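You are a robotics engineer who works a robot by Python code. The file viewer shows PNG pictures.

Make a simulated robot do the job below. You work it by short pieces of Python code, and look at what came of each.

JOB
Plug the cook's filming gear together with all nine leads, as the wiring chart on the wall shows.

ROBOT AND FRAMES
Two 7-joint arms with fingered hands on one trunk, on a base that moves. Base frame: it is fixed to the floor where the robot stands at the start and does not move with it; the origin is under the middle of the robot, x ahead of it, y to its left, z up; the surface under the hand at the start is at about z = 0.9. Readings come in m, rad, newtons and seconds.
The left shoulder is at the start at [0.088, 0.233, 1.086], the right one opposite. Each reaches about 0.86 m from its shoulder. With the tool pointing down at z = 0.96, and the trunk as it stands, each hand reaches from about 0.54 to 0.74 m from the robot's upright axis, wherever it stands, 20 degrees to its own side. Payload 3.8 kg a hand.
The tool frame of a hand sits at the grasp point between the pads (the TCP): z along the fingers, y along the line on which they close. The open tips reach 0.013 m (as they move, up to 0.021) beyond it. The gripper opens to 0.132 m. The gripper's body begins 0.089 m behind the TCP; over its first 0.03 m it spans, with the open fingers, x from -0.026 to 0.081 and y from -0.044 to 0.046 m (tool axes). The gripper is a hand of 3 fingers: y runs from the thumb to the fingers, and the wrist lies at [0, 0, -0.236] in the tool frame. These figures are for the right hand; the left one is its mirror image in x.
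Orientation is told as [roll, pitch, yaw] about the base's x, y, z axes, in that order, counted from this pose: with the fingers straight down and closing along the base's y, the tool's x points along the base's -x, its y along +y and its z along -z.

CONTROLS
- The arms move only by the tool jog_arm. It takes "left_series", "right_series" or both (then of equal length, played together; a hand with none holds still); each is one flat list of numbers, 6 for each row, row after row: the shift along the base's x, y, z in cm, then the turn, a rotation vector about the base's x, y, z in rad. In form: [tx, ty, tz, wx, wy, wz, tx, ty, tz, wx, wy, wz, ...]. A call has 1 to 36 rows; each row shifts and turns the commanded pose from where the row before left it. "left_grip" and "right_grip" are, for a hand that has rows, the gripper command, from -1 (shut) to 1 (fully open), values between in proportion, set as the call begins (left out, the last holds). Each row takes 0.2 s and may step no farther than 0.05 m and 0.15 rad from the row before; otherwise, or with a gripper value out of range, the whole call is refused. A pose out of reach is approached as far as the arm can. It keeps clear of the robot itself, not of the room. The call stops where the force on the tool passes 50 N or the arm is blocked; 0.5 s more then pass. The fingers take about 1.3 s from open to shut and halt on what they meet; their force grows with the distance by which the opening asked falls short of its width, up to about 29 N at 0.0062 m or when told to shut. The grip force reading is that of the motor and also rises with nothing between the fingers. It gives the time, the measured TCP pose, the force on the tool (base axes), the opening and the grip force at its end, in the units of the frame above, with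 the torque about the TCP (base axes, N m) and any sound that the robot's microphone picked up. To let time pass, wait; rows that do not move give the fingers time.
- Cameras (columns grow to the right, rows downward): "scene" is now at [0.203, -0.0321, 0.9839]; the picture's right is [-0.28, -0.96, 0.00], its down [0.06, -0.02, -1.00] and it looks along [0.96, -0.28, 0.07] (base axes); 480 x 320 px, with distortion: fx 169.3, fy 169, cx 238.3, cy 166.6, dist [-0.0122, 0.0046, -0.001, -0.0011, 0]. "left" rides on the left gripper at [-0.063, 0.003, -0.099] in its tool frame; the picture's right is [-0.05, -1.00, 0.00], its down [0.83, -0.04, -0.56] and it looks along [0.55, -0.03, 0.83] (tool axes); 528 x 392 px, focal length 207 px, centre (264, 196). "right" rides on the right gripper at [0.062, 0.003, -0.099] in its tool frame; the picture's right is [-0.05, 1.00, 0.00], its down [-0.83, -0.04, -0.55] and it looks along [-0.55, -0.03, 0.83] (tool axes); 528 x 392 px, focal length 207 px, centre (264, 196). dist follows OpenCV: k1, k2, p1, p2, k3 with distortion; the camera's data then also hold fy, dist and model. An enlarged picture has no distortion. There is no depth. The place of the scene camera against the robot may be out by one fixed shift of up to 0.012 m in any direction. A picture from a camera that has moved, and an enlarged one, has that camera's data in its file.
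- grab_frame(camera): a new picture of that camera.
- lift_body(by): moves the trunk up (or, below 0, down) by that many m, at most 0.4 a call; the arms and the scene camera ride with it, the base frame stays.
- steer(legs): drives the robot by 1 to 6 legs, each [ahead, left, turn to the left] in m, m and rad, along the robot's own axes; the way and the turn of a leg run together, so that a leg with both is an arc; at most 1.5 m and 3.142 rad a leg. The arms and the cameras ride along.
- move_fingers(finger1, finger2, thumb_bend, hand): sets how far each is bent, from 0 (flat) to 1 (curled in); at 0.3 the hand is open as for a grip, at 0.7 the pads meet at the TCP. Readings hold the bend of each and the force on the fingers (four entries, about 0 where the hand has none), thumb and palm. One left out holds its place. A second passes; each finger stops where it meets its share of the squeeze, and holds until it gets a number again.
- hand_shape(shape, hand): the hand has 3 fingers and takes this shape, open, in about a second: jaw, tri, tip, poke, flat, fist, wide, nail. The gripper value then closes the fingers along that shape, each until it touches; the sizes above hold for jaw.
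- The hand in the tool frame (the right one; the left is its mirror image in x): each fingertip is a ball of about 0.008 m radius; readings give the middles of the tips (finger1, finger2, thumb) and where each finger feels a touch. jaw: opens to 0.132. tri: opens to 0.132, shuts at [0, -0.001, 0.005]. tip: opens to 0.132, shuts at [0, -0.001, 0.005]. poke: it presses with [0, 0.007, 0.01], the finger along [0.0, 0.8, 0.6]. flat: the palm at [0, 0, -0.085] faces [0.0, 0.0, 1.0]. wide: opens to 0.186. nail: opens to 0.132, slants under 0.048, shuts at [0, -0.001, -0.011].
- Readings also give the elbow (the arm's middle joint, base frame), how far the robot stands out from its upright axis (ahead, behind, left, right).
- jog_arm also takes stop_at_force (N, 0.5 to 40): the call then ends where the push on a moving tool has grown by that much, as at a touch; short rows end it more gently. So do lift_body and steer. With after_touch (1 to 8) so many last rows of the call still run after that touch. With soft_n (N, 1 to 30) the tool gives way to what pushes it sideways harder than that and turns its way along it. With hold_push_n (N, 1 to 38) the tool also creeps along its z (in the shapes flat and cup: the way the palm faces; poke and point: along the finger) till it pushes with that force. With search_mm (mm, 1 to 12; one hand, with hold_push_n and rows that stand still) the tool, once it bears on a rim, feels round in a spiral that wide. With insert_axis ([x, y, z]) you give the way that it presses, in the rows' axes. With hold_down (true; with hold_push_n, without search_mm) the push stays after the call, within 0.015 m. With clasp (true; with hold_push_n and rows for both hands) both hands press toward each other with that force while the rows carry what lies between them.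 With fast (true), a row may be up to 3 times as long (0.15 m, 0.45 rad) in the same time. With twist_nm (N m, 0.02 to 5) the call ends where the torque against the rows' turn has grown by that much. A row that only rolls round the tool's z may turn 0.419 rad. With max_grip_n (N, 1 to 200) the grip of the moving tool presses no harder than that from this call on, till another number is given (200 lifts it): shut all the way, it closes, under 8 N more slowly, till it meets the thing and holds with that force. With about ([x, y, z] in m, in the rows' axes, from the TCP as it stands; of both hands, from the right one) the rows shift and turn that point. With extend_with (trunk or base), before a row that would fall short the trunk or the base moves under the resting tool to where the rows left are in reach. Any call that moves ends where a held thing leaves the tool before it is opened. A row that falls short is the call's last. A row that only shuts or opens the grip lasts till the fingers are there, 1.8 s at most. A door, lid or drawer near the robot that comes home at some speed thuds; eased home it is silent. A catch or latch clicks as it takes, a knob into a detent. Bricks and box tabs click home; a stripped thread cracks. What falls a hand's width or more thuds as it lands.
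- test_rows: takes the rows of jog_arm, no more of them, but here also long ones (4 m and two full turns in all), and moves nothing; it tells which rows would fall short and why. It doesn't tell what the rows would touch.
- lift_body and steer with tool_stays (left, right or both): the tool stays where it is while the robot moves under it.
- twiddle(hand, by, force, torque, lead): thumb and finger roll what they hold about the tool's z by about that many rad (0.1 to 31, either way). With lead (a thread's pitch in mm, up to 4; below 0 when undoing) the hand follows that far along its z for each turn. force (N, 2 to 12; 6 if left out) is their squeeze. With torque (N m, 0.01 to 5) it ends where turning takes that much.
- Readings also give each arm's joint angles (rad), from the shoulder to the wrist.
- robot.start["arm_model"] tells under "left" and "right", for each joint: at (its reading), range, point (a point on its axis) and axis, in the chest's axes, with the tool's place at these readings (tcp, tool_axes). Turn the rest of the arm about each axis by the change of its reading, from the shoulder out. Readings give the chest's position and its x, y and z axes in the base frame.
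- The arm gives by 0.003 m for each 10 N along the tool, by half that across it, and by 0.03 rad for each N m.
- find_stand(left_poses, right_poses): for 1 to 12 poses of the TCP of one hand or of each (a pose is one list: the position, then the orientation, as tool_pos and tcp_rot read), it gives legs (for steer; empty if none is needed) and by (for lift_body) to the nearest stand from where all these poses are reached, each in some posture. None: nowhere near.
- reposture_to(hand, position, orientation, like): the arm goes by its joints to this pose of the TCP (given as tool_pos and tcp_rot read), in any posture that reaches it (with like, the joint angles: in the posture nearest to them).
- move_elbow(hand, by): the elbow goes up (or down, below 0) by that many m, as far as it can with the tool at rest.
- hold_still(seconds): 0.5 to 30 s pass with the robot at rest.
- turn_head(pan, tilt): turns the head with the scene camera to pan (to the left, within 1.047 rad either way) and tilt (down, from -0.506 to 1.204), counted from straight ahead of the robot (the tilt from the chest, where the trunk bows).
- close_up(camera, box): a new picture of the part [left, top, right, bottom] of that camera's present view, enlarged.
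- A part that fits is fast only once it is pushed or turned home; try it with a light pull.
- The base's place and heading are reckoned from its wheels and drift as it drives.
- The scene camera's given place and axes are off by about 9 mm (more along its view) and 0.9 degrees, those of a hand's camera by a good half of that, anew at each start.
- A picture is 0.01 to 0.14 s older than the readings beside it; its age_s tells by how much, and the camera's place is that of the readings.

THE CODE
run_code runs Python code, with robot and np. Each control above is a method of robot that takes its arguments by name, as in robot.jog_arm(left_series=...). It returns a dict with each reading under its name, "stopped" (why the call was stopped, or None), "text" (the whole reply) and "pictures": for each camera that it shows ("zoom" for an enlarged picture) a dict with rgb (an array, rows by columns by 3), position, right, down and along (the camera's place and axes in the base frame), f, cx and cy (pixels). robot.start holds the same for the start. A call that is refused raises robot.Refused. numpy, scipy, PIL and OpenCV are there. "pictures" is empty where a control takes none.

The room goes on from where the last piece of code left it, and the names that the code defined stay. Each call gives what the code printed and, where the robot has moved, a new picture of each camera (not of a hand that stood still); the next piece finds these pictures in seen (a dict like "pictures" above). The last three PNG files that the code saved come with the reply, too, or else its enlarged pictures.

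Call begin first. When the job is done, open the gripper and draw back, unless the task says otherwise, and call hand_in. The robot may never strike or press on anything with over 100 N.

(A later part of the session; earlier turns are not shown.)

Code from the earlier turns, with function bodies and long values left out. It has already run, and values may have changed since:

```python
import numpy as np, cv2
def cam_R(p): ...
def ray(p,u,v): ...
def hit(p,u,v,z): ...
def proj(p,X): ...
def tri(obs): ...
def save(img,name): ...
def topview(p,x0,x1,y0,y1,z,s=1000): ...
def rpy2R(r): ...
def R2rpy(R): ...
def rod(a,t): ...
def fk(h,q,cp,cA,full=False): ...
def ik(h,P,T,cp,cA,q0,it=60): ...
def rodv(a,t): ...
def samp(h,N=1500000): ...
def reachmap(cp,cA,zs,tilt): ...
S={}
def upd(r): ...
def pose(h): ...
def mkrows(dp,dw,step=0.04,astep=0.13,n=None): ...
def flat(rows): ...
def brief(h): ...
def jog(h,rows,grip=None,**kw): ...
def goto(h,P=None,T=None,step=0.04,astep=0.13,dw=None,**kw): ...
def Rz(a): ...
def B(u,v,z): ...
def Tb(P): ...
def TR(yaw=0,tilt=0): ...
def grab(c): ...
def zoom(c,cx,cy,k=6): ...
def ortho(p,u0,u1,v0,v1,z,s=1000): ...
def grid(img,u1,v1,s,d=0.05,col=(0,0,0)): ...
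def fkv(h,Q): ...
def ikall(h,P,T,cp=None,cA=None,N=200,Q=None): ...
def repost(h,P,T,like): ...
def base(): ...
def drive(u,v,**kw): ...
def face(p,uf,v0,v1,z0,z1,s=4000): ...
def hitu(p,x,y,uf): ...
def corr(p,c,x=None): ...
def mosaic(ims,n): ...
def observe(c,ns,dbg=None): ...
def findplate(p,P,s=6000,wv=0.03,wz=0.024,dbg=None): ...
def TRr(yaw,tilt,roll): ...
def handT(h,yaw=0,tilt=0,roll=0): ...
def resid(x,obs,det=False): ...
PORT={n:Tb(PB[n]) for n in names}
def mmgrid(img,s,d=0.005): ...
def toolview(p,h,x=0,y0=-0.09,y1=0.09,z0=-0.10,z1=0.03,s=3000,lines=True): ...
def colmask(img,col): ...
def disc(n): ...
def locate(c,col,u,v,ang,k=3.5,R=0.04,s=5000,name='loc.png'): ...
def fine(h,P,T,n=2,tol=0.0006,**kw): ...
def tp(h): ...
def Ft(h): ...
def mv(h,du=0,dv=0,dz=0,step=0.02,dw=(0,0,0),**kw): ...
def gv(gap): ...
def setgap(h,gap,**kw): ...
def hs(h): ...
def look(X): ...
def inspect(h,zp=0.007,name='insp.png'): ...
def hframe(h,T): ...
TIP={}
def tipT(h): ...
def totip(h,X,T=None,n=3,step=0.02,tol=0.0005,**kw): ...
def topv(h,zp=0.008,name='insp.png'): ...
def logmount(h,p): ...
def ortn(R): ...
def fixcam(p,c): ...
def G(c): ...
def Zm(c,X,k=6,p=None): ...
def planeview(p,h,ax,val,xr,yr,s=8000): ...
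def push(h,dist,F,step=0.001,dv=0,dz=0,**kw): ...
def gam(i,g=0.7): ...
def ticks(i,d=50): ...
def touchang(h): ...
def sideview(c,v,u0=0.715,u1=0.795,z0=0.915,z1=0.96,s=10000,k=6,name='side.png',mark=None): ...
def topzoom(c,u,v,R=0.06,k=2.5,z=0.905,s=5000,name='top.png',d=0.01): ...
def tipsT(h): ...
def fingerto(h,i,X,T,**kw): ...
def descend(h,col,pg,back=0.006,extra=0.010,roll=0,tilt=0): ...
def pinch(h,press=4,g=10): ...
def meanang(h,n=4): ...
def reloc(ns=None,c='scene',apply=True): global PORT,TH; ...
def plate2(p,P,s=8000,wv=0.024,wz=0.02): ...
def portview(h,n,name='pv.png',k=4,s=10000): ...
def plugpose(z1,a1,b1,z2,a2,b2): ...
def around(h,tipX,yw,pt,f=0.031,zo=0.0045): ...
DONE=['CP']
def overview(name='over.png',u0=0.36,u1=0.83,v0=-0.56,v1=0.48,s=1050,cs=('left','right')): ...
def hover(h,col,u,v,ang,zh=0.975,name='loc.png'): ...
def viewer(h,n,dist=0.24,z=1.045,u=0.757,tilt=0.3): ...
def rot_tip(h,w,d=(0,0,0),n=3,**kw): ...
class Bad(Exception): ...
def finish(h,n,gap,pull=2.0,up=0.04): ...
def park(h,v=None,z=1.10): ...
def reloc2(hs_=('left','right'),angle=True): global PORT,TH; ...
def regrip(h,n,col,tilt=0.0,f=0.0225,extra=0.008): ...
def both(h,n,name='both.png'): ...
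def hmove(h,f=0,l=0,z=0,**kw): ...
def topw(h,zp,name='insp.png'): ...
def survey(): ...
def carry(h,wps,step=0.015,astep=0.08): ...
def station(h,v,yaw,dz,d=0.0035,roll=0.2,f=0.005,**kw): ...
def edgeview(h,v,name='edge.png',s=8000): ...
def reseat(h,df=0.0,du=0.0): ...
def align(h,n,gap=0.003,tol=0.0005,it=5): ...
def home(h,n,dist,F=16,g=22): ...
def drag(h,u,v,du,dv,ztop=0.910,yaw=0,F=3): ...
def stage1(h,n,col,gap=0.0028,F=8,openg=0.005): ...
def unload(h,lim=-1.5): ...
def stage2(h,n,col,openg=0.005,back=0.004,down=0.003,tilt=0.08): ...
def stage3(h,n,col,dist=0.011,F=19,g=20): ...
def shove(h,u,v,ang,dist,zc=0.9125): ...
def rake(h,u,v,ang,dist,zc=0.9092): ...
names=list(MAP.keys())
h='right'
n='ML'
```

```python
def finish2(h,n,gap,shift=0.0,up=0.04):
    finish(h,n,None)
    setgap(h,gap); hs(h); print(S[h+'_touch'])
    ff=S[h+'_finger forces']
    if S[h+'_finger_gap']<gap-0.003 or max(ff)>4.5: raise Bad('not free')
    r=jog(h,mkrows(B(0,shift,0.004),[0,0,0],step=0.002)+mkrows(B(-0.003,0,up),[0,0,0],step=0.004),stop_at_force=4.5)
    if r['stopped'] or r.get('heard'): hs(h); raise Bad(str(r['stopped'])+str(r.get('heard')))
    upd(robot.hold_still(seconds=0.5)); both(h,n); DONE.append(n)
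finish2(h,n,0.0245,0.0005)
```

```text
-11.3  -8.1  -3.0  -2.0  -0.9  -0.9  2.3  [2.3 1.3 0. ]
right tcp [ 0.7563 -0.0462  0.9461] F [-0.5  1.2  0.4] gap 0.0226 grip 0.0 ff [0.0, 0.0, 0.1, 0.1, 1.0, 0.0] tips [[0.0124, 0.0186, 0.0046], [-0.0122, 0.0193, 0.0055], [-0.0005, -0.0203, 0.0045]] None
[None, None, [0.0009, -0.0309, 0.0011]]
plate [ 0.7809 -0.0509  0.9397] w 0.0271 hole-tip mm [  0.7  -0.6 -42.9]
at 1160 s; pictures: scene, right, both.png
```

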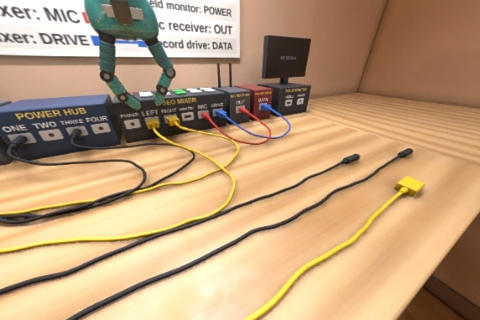

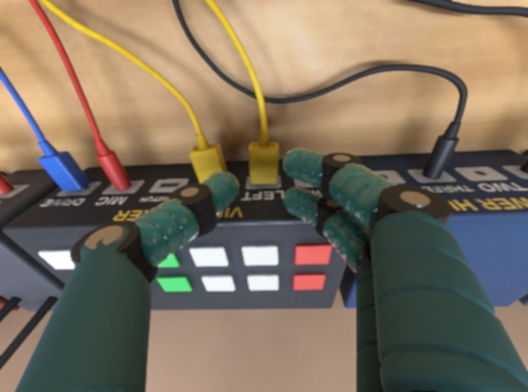

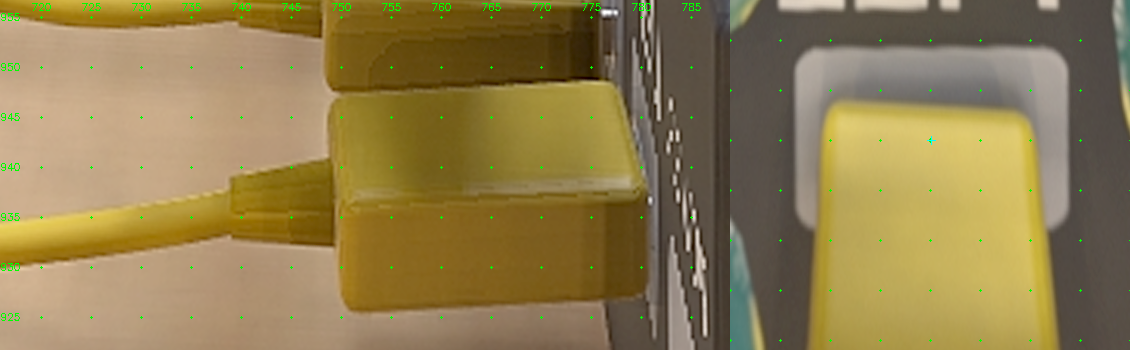

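```python
goto('right',B(0.68,-0.22,1.08),handT('right',0))
goto('left',B(0.779,0.03,1.06),handT('left',-np.pi/2,0.1)); upd(robot.hold_still(seconds=0.5))
p=G('left'); print(Tb(p['position']))
ims=[]
for nn in ['ML','MR','MMIC','MD']:
    z=Zm('left',B(*(PORT[nn]+[-0.012,0,0.004])),6)
    ims.append(gam(ortho(z,PORT[nn][0]-0.036,PORT[nn][0]+0.006,PORT[nn][1]-0.02,PORT[nn][1]+0.02,0.945,10000)))
save(np.hstack(ims),'gaps.png')
```

```text
[0.7728 0.1146 1.1512]
at 1164 s; pictures: scene, right, left, gaps.png
```

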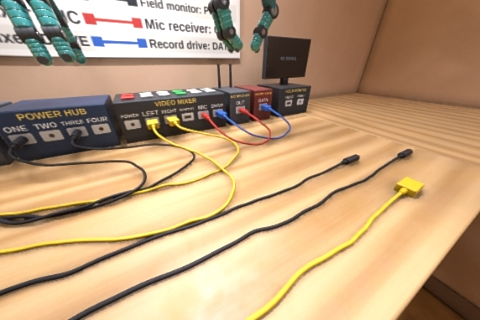

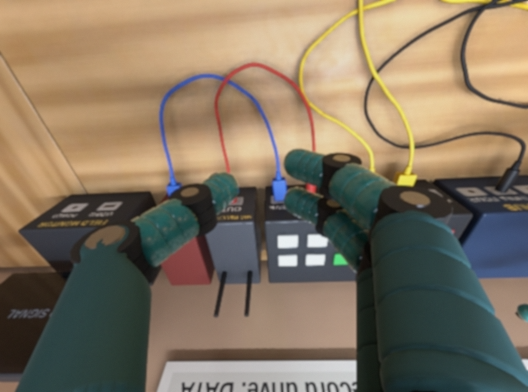

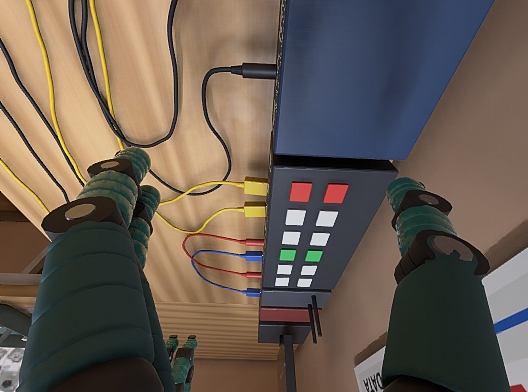

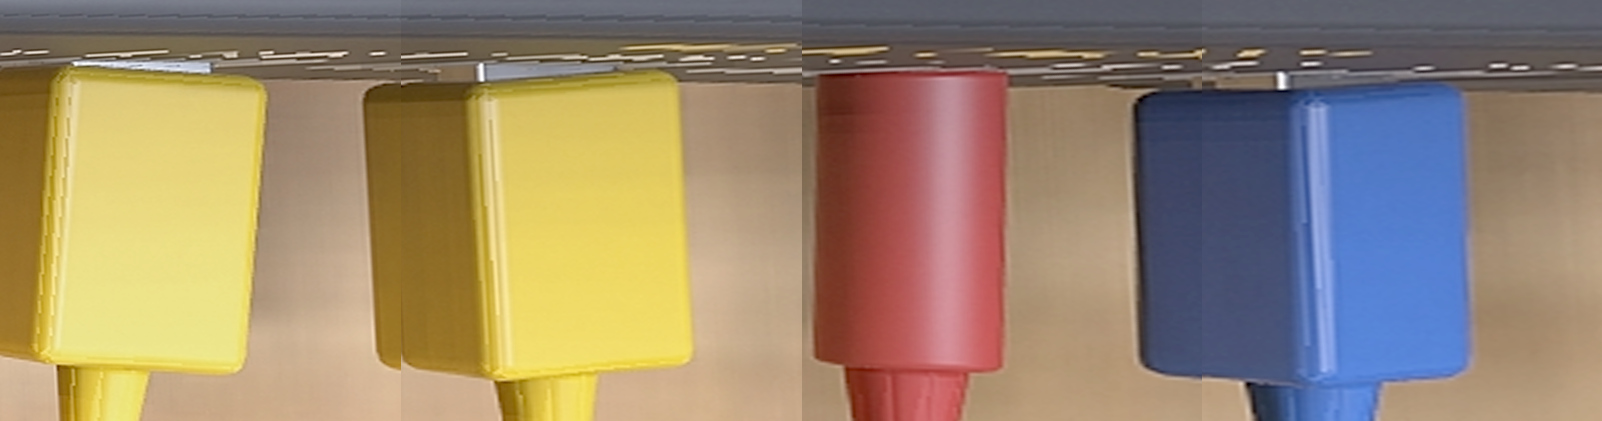

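```python
goto('left',B(0.68,0.15,1.08),handT('left',-0.6))
park('left'); park('right')
drive(0.1675,0.17)
goto('right',B(0.68,0.0,1.05),handT('right',0)); goto('left',B(0.68,0.37,1.05),handT('left',0)); upd(robot.hold_still(seconds=0.5))
reloc2()
survey()
```

```text
base [0.164  0.1732 0.0035] None
reloc2 ['WV', 'MP', 'H4', 'MM', 'H2'] dTH -0.0019 off [ 0.0022 -0.0021 -0.    ] res 0.0019 base [0.1637 0.1739 0.0054]
at 1177 s; pictures: scene, right, left, over.png
```

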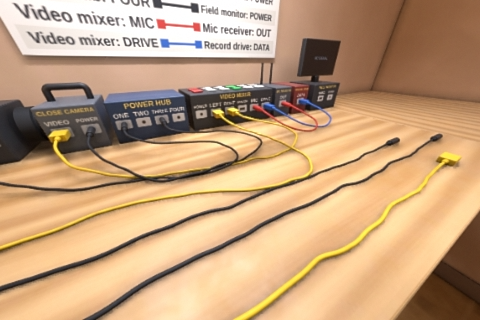

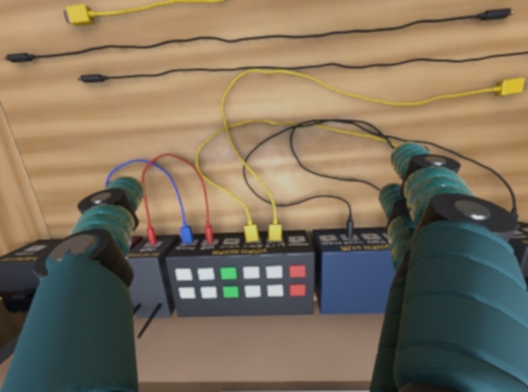

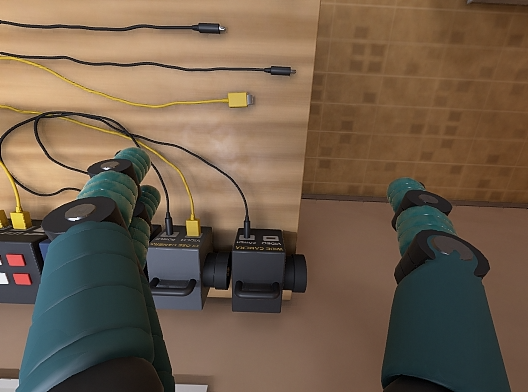

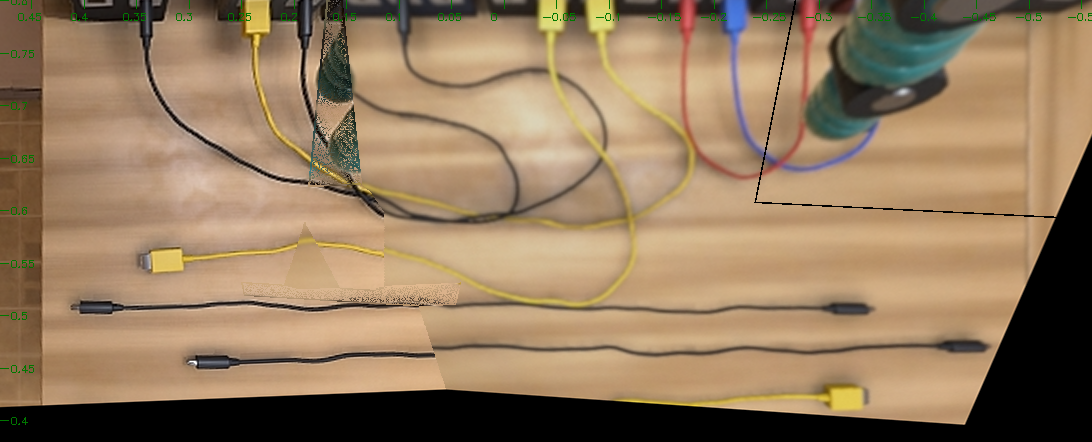

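```python
for nn in names: PORT[nn]=PORT[nn]-[0.0015,0,0]
h='left'
park('right')
goto(h,B(0.60,0.33,1.05),handT(h,0.8))
pg=hover(h,'yellow',0.552,0.322,np.pi/2+0.05)
```

```text
plug [0.5563 0.3239 1.6374] size 0.0365 0.0222
at 1183 s; pictures: scene, right, left, loc.png
```

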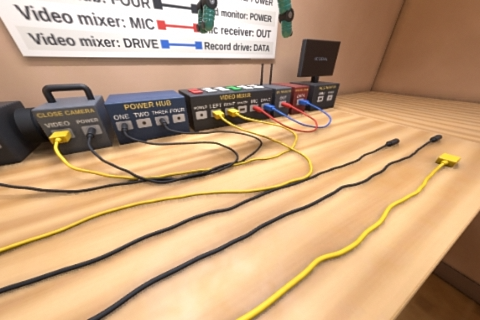

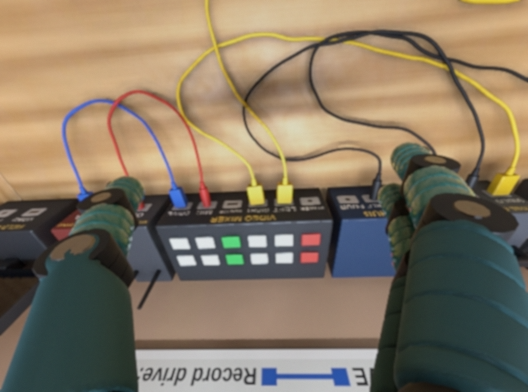

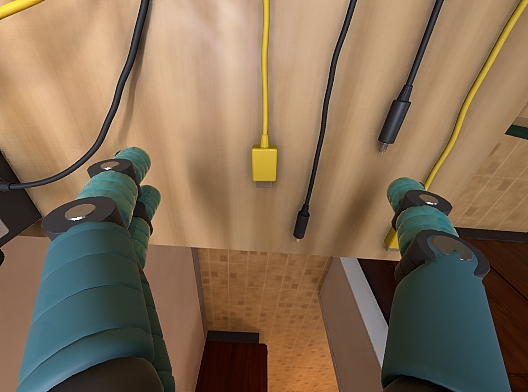

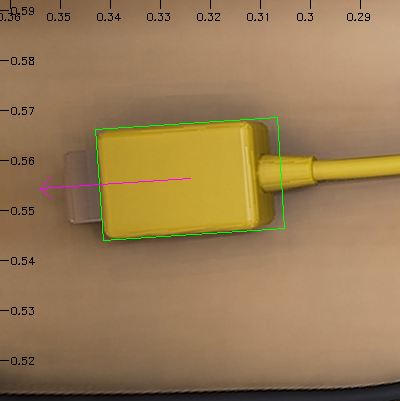

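```python
descend(h,'yellow',pg,back=0.003,extra=0.008)
if tp(h)[2]>0.917: raise Bad('high')
a=topv(h,0.008)
pinch(h,3,12); mv(h,dz=0.03,step=0.008); jog(h,[[0]*6],grip=-1,max_grip_n=16); hs(h); print(meanang(h,3))
b=topv(h,0.0085); save(np.vstack([a,b]),'insp.png')
```

```text
touch z 0.9147999999999998 True err [ 0.0005 -0.0011]
left tcp [0.559  0.32   0.9148] F [ 0.3 -0.2  0. ] gap 0.0286 grip 0.1 ff [0.1, 0.0, 0.1, 0.0, 0.0, 0.0] tips [[-0.0113, 0.0217, 0.0052], [0.0121, 0.0221, 0.0048], [-0.0009, -0.0226, 0.0037]] stopped in row 12 (left hand): the force on the tool changed by as much as was asked; the commanded pose now lies on the row's line, as far along as the tool got
pressed [0.5592 0.32   0.9144] [-0.2  1.1  4.8]
left tcp [0.5586 0.3204 0.9144] F [-0.8 -0.   2.2] gap 0.0166 grip 11.8 ff [4.6, 4.7, 0.0, 0.0, 11.2, 0.0] tips [[-0.0117, 0.0151, 0.0045], [0.0124, 0.0148, 0.0054], [0.0001, -0.0177, 0.0036]] None
[6.0, -3.0, 23.0]
left tcp [0.558  0.3209 0.943 ] F [-0.   0.1  0.1] gap 0.0163 grip 11.5 ff [5.7, 5.3, 0.0, 0.0, 11.1, 0.1] tips [[-0.0117, 0.0151, 0.0045], [0.0124, 0.0148, 0.0054], [-0.0006, -0.0168, 0.0037]] None
[ 7. -9.  2.]
at 1196 s; pictures: scene, left, insp.png
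```

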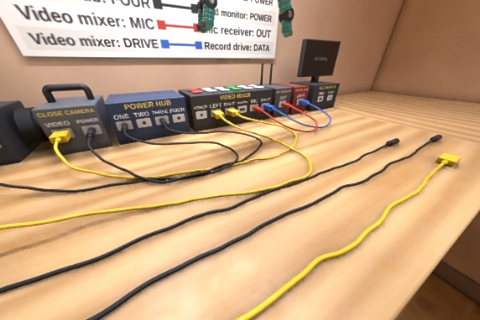

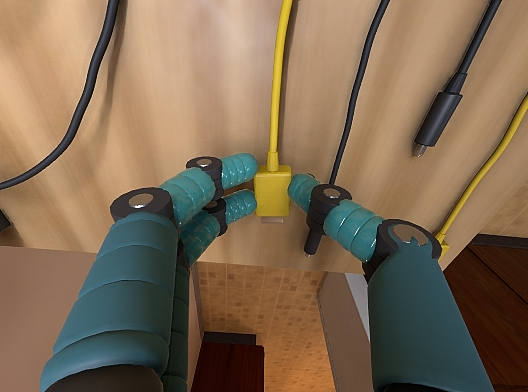

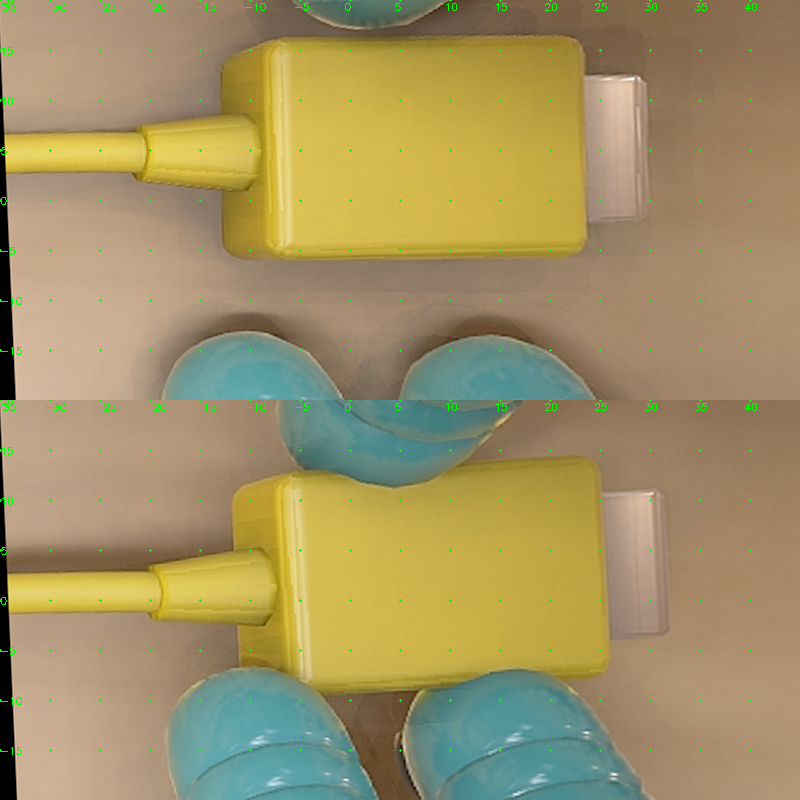

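```python
r=jog(h,mkrows([0,0,-0.02],[0,0,0],step=0.005)); r=jog(h,mkrows([0,0,-0.012],[0,0,0],step=0.0015),stop_at_force=2.0); hs(h)
setgap(h,0.028); mv(h,dz=0.003); hmove(h,f=0.0028); upd(robot.hold_still(seconds=0.5))
r=jog(h,mkrows([0,0,-0.008],[0,0,0],step=0.0015),stop_at_force=2.5); hs(h)
topv(h,0.0085)
```

```text
left tcp [0.5596 0.3221 0.9141] F [ 0.2 -0.8  0.9] gap 0.0158 grip 13.7 ff [6.3, 5.8, 0.0, 0.0, 13.2, 0.0] tips [[-0.0117, 0.0151, 0.0045], [0.0124, 0.0148, 0.0054], [-0.0006, -0.0168, 0.0037]] stopped in row 8 (left hand): the force on the tool changed by as much as was asked; the commanded pose now lies on the row's line, as far along as the tool got
left tcp [0.5585 0.3227 0.9144] F [-0.4  0.6  1. ] gap 0.0282 grip 0.0 ff [0.2, 0.0, 0.0, 0.0, 0.0, 0.1] tips [[-0.0119, 0.0222, 0.0047], [0.0116, 0.0219, 0.005], [0.0001, -0.0231, 0.0043]] stopped in row 5 (left hand): the force on the tool changed by as much as was asked; the commanded pose now lies on the row's line, as far along as the tool got
at 1204 s; pictures: scene, left, insp.png
```

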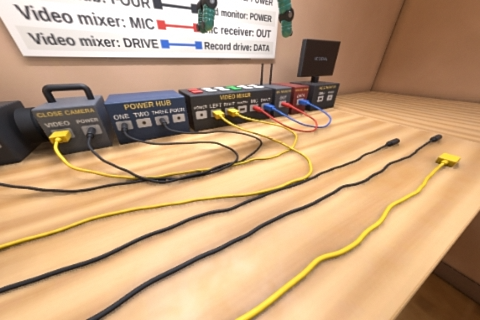

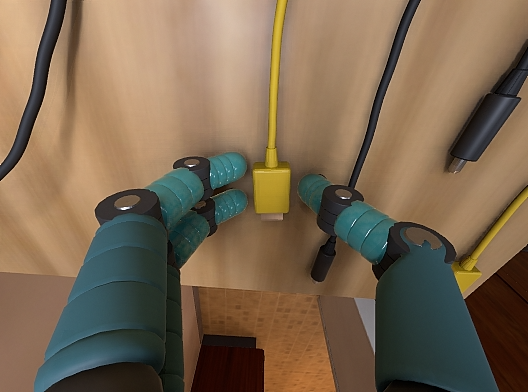

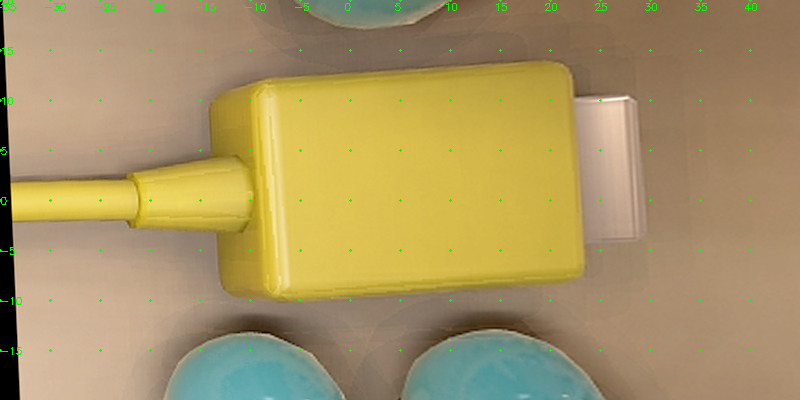

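```python
mv(h,dz=0.002); hmove(h,f=0.0008,dw=(0,0,0.05)); 
pinch(h,3,12); mv(h,dz=0.03,step=0.008); jog(h,[[0]*6],grip=-1,max_grip_n=16); hs(h); print(meanang(h,3)); hs(h)
b=topv(h,0.0085)
```

```text
pressed [0.5584 0.3234 0.9151] [-0.1  0.7  4.2]
left tcp [0.5584 0.3236 0.915 ] F [0.  0.2 2.1] gap 0.0174 grip 12.1 ff [4.8, 4.9, 0.1, 0.0, 10.0, 0.0] tips [[-0.0116, 0.0157, 0.006], [0.012, 0.0156, 0.0051], [0.0007, -0.0181, 0.0045]] None
[-9.0, 7.0, 7.0]
left tcp [0.5597 0.3248 0.9451] F [-0.1  0.5 -0.8] gap 0.0173 grip 15.9 ff [6.9, 7.4, 0.0, 0.0, 14.3, 0.0] tips [[-0.0116, 0.0157, 0.006], [0.0123, 0.0159, 0.0047], [0.0, -0.0171, 0.0037]] None
[-14.   3.   1.]
left tcp [0.5596 0.3248 0.945 ] F [ 0.2 -0.2 -0.2] gap 0.0173 grip 15.8 ff [6.9, 7.5, 0.1, 0.0, 14.2, 0.1] tips [[-0.0116, 0.0157, 0.006], [0.0121, 0.0159, 0.0049], [0.0, -0.0171, 0.0037]] None
at 1210 s; pictures: scene, left, insp.png
```

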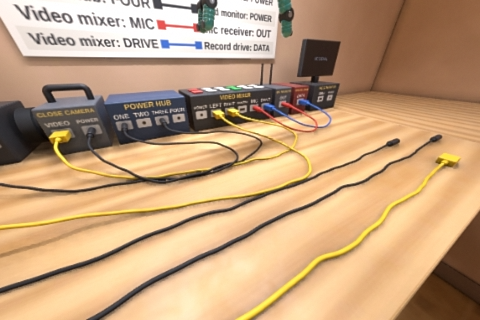

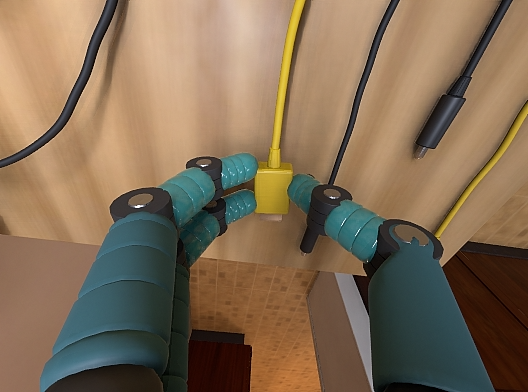

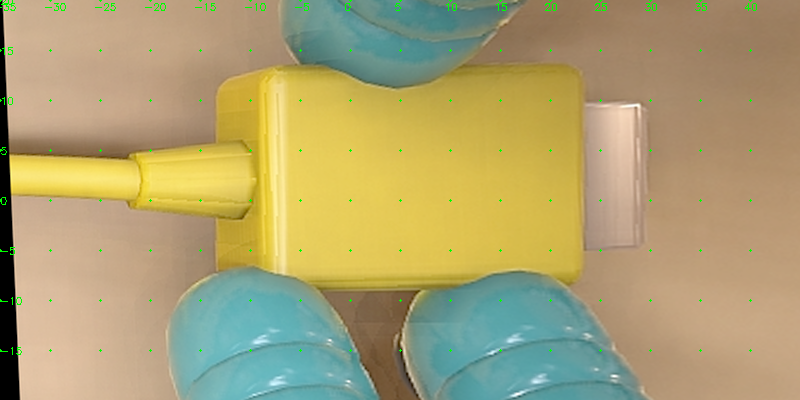

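```python
TIP[h]=dict(o=np.array([0.0278,0.0025,0.0087]),T=handT(h,0,0))
n='WV'; print(PORT[n])
carry(h,[(0.58,0.33,0.975,1.3),(0.63,0.36,0.975,0.7),(0.68,0.385,0.975,0.2),(0.70,0.389,0.972,0)])
totip(h,PORT[n]+[-0.04,0,0.012],n=1,step=0.01,astep=0.08)
viewer('right',n,0.33)
totip(h,PORT[n]+[-0.025,0,0.0],n=2,stop_at_force=3); upd(robot.hold_still(seconds=0.5)); hs(h)
both(h,n); topv(h,0.0085)
```

```text
[0.7804 0.3908 0.9397]
at [0.579 0.33  0.974] F [-1.7 -0.1 -0.5] gap 0.0173 [-14.0, 10.0, 4.0]
at [0.631 0.359 0.975] F [ 0.5 -0.6 -0.2] gap 0.0166 [-8.0, 5.0, 4.0]
at [0.68  0.385 0.976] F [-0.  -0.6  0.3] gap 0.0166 [-11.0, 20.0, 6.0]
at [0.697 0.39  0.971] F [-0.3  0.3  0.5] gap 0.0166 [-8.0, 9.0, 1.0]
left tcp [0.7279 0.3894 0.9478] F [ 0.3 -0.1  0.3] gap 0.0166 grip 16.0 ff [6.7, 8.0, 0.0, 0.0, 14.6, 0.0] tips [[-0.0116, 0.0157, 0.006], [0.0119, 0.0147, 0.0043], [0.0, -0.0171, 0.0037]] None
plate [0.7804 0.3896 0.943 ] w 0.0271 hole-tip mm [24.5 -2.6  4.3]
at 1223 s; pictures: scene, right, left, both.png, insp.png
```

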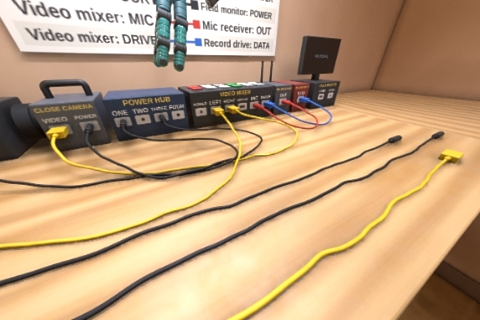

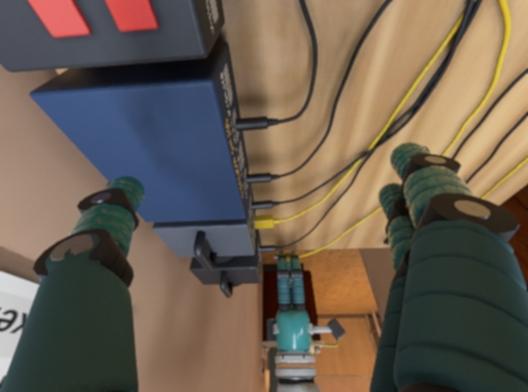

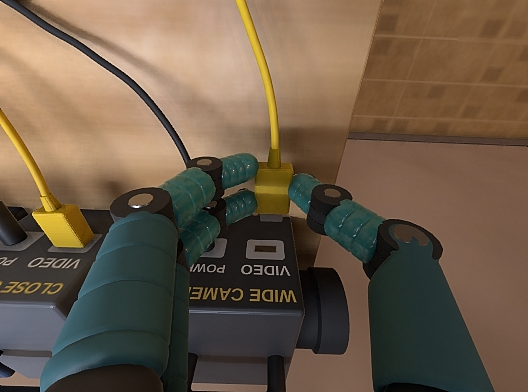

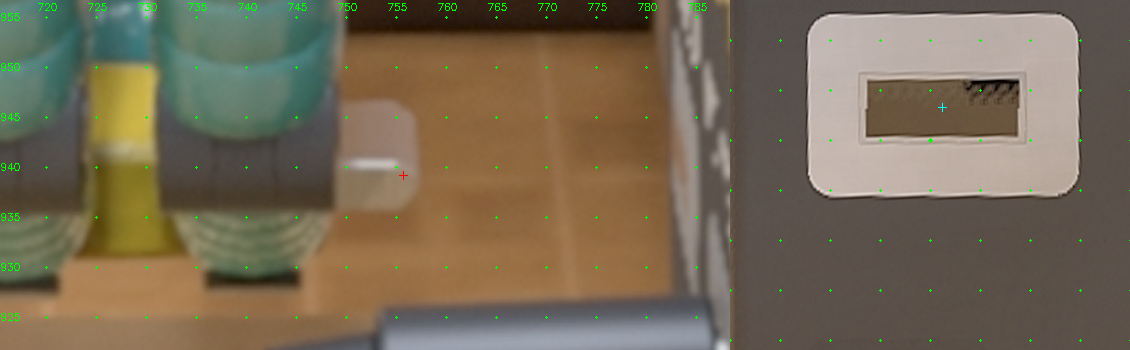

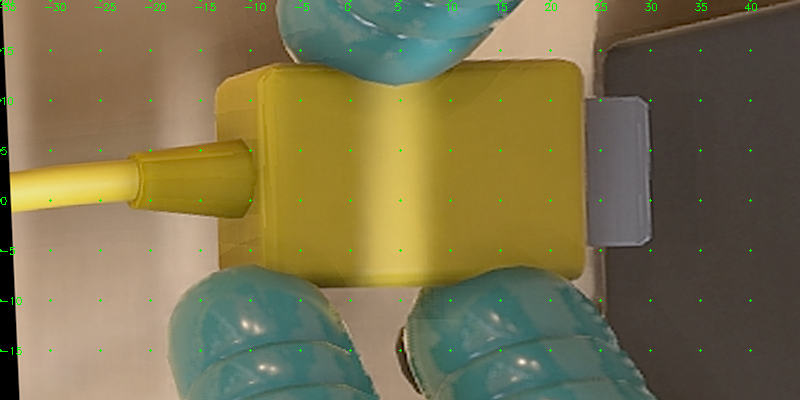

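```python
PORT[n]=np.array([0.7826,0.3896,0.9400])
TIP[h]['o']=np.array([0.028,0.0028,0.0082])
totip(h,PORT[n]+[-0.006,0,0.0],n=2,step=0.004,stop_at_force=3); upd(robot.hold_still(seconds=0.5)); hs(h)
both(h,n)
```

```text
left tcp [0.7483 0.3863 0.9459] F [-0.4  0.8 -0.8] gap 0.0166 grip 16.0 ff [6.7, 7.9, 0.0, 0.0, 14.6, 0.0] tips [[-0.0116, 0.0157, 0.006], [0.0119, 0.0147, 0.0043], [0.0, -0.0171, 0.0037]] None
plate [0.7826 0.3892 0.9396] w 0.0279 hole-tip mm [ 5.6 -0.1  1.6]
at 1226 s; pictures: scene, left, both.png
```

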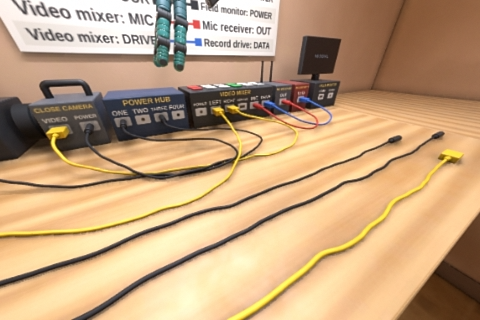

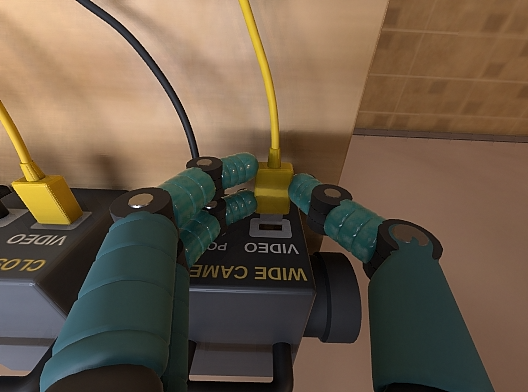

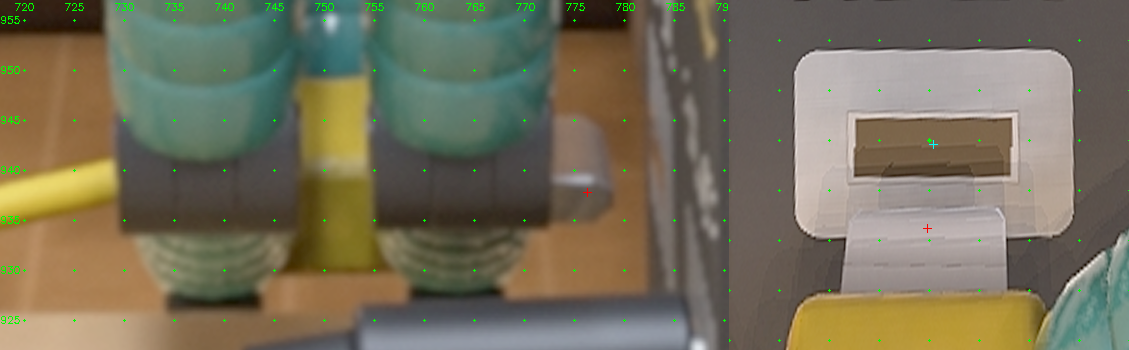

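```python
PORT[n]=np.array([0.7817,0.3892,0.9403])
align(h,n,0.003); both(h,n)
```

```text
plate [0.7817 0.3891 0.9406] w 0.0275 hole-tip mm [ 4.7 -0.2  2.6]
plate [0.7817 0.3896 0.942 ] w 0.0275 hole-tip mm [ 3.1 -0.6  0.9]
plate [0.7817 0.39   0.9414] w 0.0274 hole-tip mm [3.1 0.3 0.4]
plate [0.7817 0.39   0.9414] w 0.0274 hole-tip mm [3.1 0.3 0.4]
at 1229 s; pictures: scene, both.png
```

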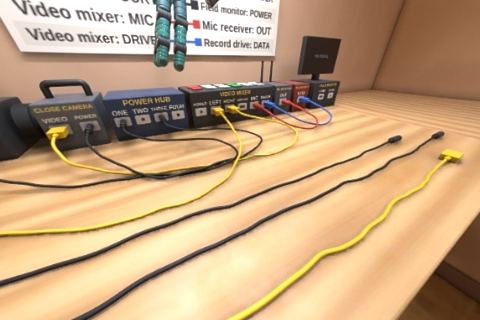

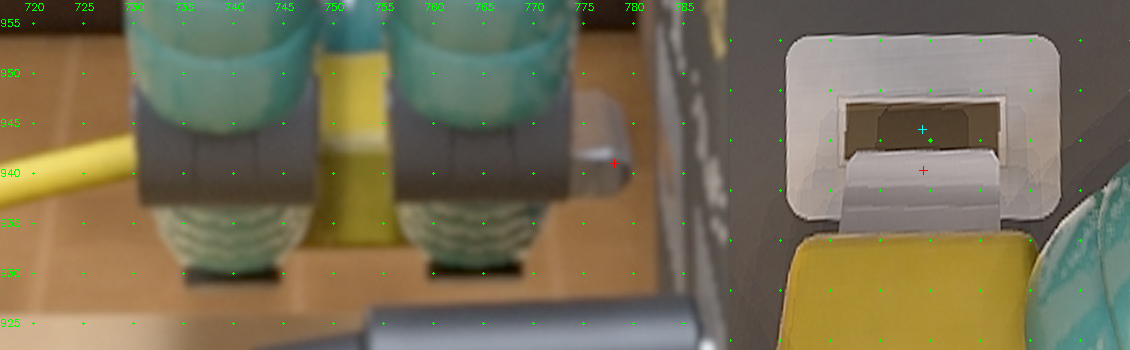

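```python
r=push(h,0.011,8); hs(h); both(h,n)
```

```text
moved [8.4 0.2 1.2] F [-3.8  1.  -1.4] gap 0.0166 stopped in row 11 (left hand): the force on the tool changed []
left tcp [0.7586 0.3867 0.9503] F [-3.8  1.  -1.4] gap 0.0166 grip 16.7 ff [7.2, 6.5, 0.1, 0.0, 15.0, 0.0] tips [[-0.0116, 0.0157, 0.006], [0.0119, 0.0147, 0.0043], [0.0, -0.0171, 0.0037]] stopped in row 11 (left hand): the force on the tool changed by as much as was asked; the commanded pose now lies on the row's line, as far along as the tool got
no plate; map-tip mm [-5.  -0.8 -0.8]
at 1232 s; pictures: scene, left, both.png
```

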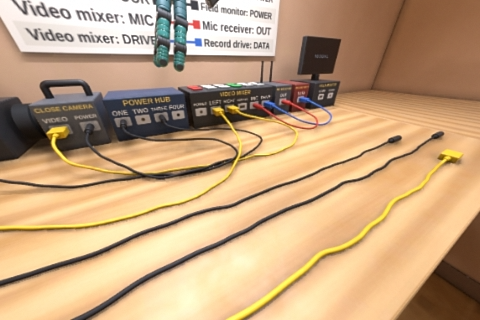

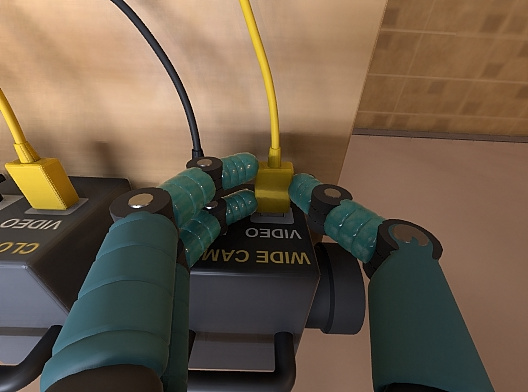

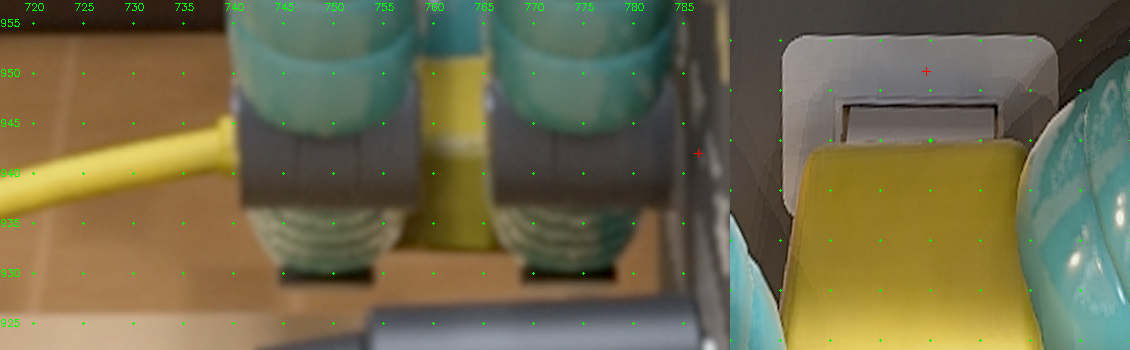

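```python
stage2(h,n,'yellow',openg=0.005,back=0.004,down=0.003,tilt=0.08)
```

```text
unloaded [-1.   1.  -1.2]
left tcp [0.7585 0.3865 0.9505] F [0.7 0.3 0.2] gap 0.0245 grip 0.1 ff [0.0, 0.0, 0.1, 0.1, 0.0, 0.0] tips [[-0.0118, 0.0203, 0.0049], [0.0117, 0.0201, 0.0051], [0.0003, -0.0227, 0.0052]] None
left tcp [0.7526 0.386  0.9463] F [-0.1  0.5  0.6] gap 0.0247 grip 0.0 ff [0.1, 0.1, 0.0, 0.0, 0.0, 0.0] tips [[-0.0121, 0.021, 0.0051], [0.0121, 0.0209, 0.0055], [0.0003, -0.0227, 0.0052]] None
plate [0.7817 0.3895 0.94  ] w 0.0276 hole-tip mm [-0.2  0.3  0.2]
at 1236 s; pictures: scene, left, both.png, insp.png
```

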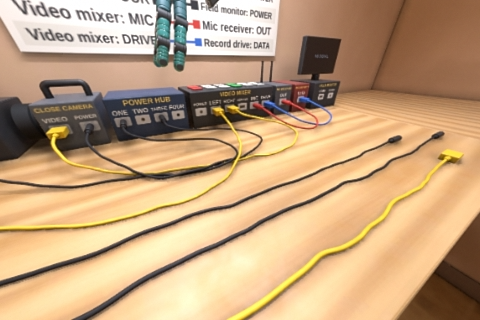

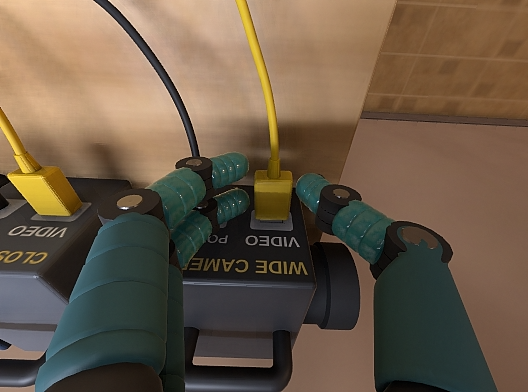

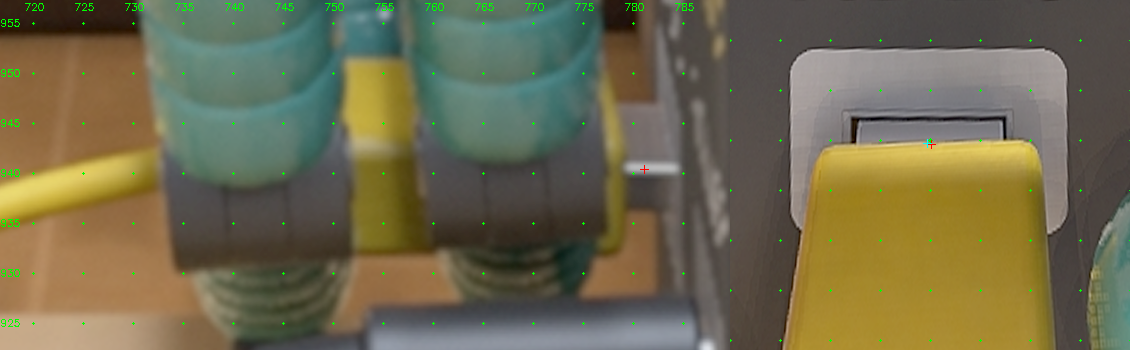

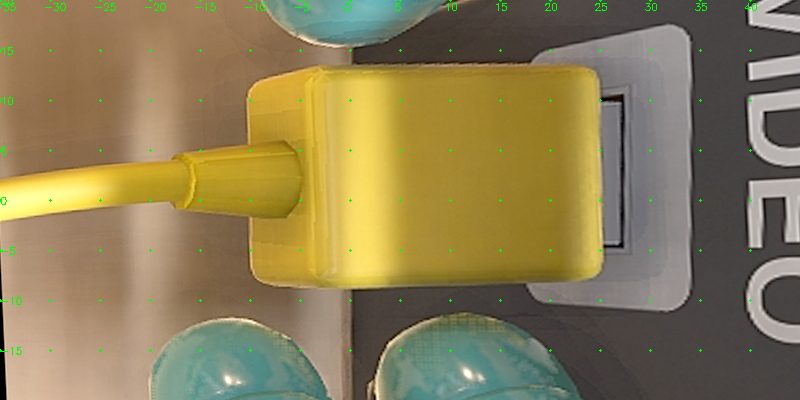

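```python
mv(h,0.0012,0.0005,0); hs(h)
stage3(h,n,'yellow'); finish2(h,n,0.027)
```

```text
left tcp [0.7551 0.3865 0.9468] F [-0.4 -0.5  0. ] gap 0.0247 grip 0.1 ff [0.1, 0.0, 0.1, 0.0, 0.1, 0.0] tips [[-0.0121, 0.021, 0.0051], [0.0121, 0.0209, 0.0055], [0.0003, -0.0227, 0.0052]] None
left tcp [0.7549 0.3868 0.9465] F [-1.3 -0.1  0.2] gap 0.0151 grip 19.8 ff [7.0, 7.3, 0.1, 0.0, 14.1, 0.1] tips [[-0.0125, 0.0162, 0.0047], [0.0113, 0.0159, 0.0066], [-0.0002, -0.0156, 0.0036]] None
moved [ 5.5 -0.6 -0.8] F [-14.   -0.8   0.8] gap 0.015  ['heard: snap']
left tcp [0.7604 0.3862 0.9457] F [-14.   -0.8   0.8] gap 0.015 grip 19.1 ff [10.7, 10.3, 0.1, 0.0, 20.1, 0.1] tips [[-0.0125, 0.0162, 0.0047], [0.0119, 0.0149, 0.0043], [-0.0002, -0.0156, 0.0036]] None
-10.2  -7.5  -3.0  -1.1  0.8  1.6  3.6  [ 3.6 -0.2  0.1]
left tcp [0.7584 0.386  0.9467] F [-0.2  0.   0.3] gap 0.0248 grip 0.1 ff [0.1, 0.0, 0.0, 0.0, 0.0, 0.0] tips [[-0.0125, 0.0214, 0.0042], [0.012, 0.0221, 0.0049], [0.0009, -0.0224, 0.0053]] None
[[-0.0089, 0.011, 0.005], [0.0117, 0.0102, 0.0044], [-0.0002, -0.01, 0.0046]]
plate [0.7817 0.3896 0.9401] w 0.0275 hole-tip mm [ -1.8   0.3 -43.8]
at 1250 s; pictures: scene, left, both.png
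```

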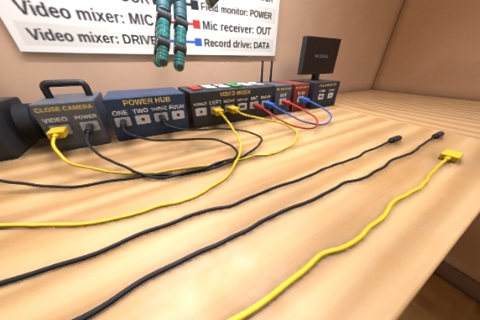

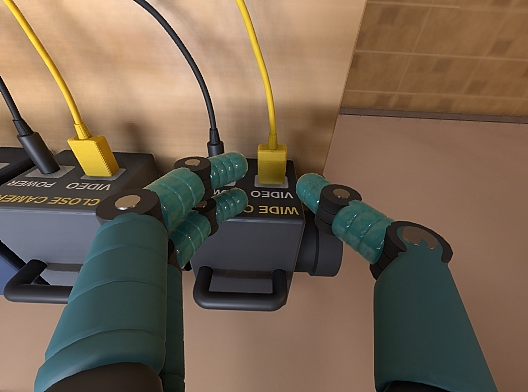

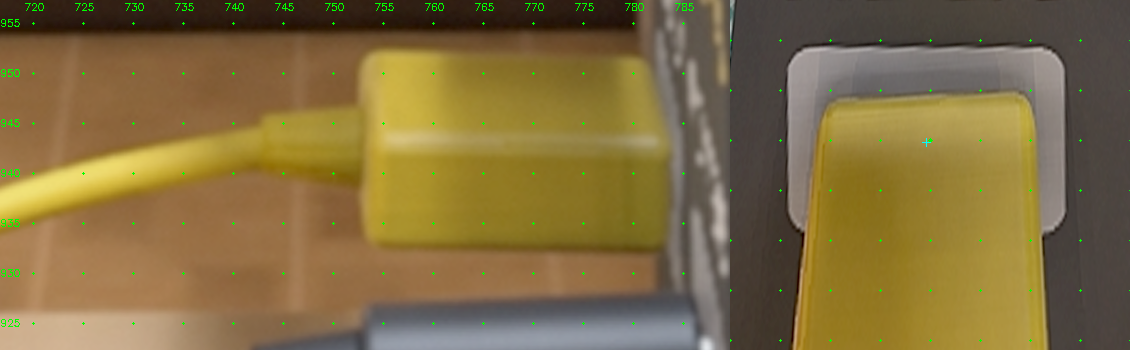

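```python
park('left'); goto('right',B(0.68,0.0,1.08),handT('right',0.7)); park('right')
drive(0.1675,0.04)
goto('right',B(0.68,-0.12,1.05),handT('right',0)); goto('left',B(0.68,0.10,1.05),handT('left',0)); upd(robot.hold_still(seconds=0.5))
reloc2()
survey()
```

```text
base [0.1693 0.0432 0.0044] None
reloc2 ['H2', 'H4', 'MP', 'MM', 'MP'] dTH 0.0000 off [ 0.0025 -0.0003 -0.    ] res 0.0028 base [0.1693 0.0429 0.0044]
at 1266 s; pictures: scene, right, left, over.png
```

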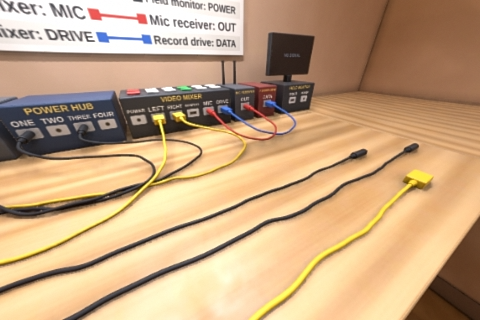

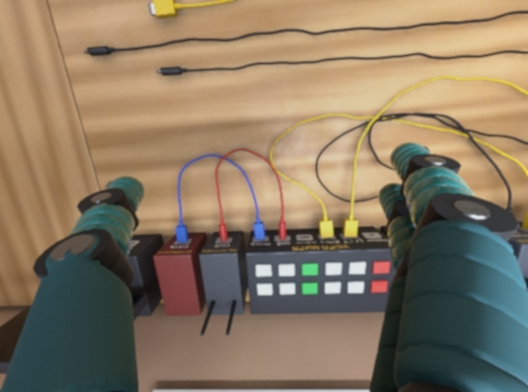

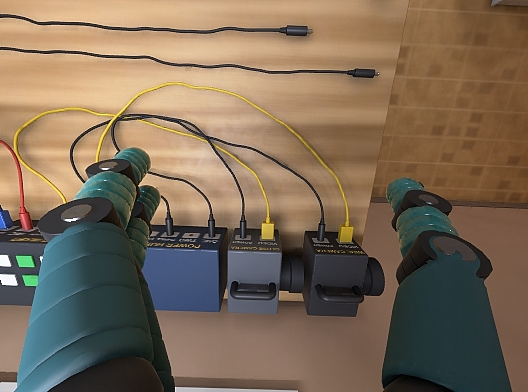

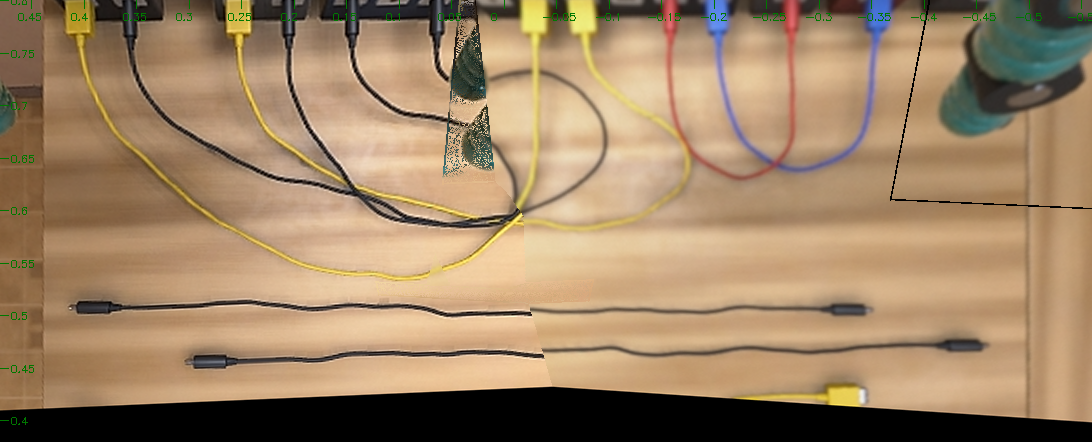

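```python
for nn in names: PORT[nn]=PORT[nn]-[0.0015,0,0]
h='left'; park('right')
goto(h,B(0.56,0.36,1.05),handT(h,0.8))
pg=hover(h,'black',0.508,0.39,np.pi/2)
```

```text
plug [0.5104 0.3879 1.5708] size 0.0358 0.0108
at 1273 s; pictures: scene, right, left, loc.png
```

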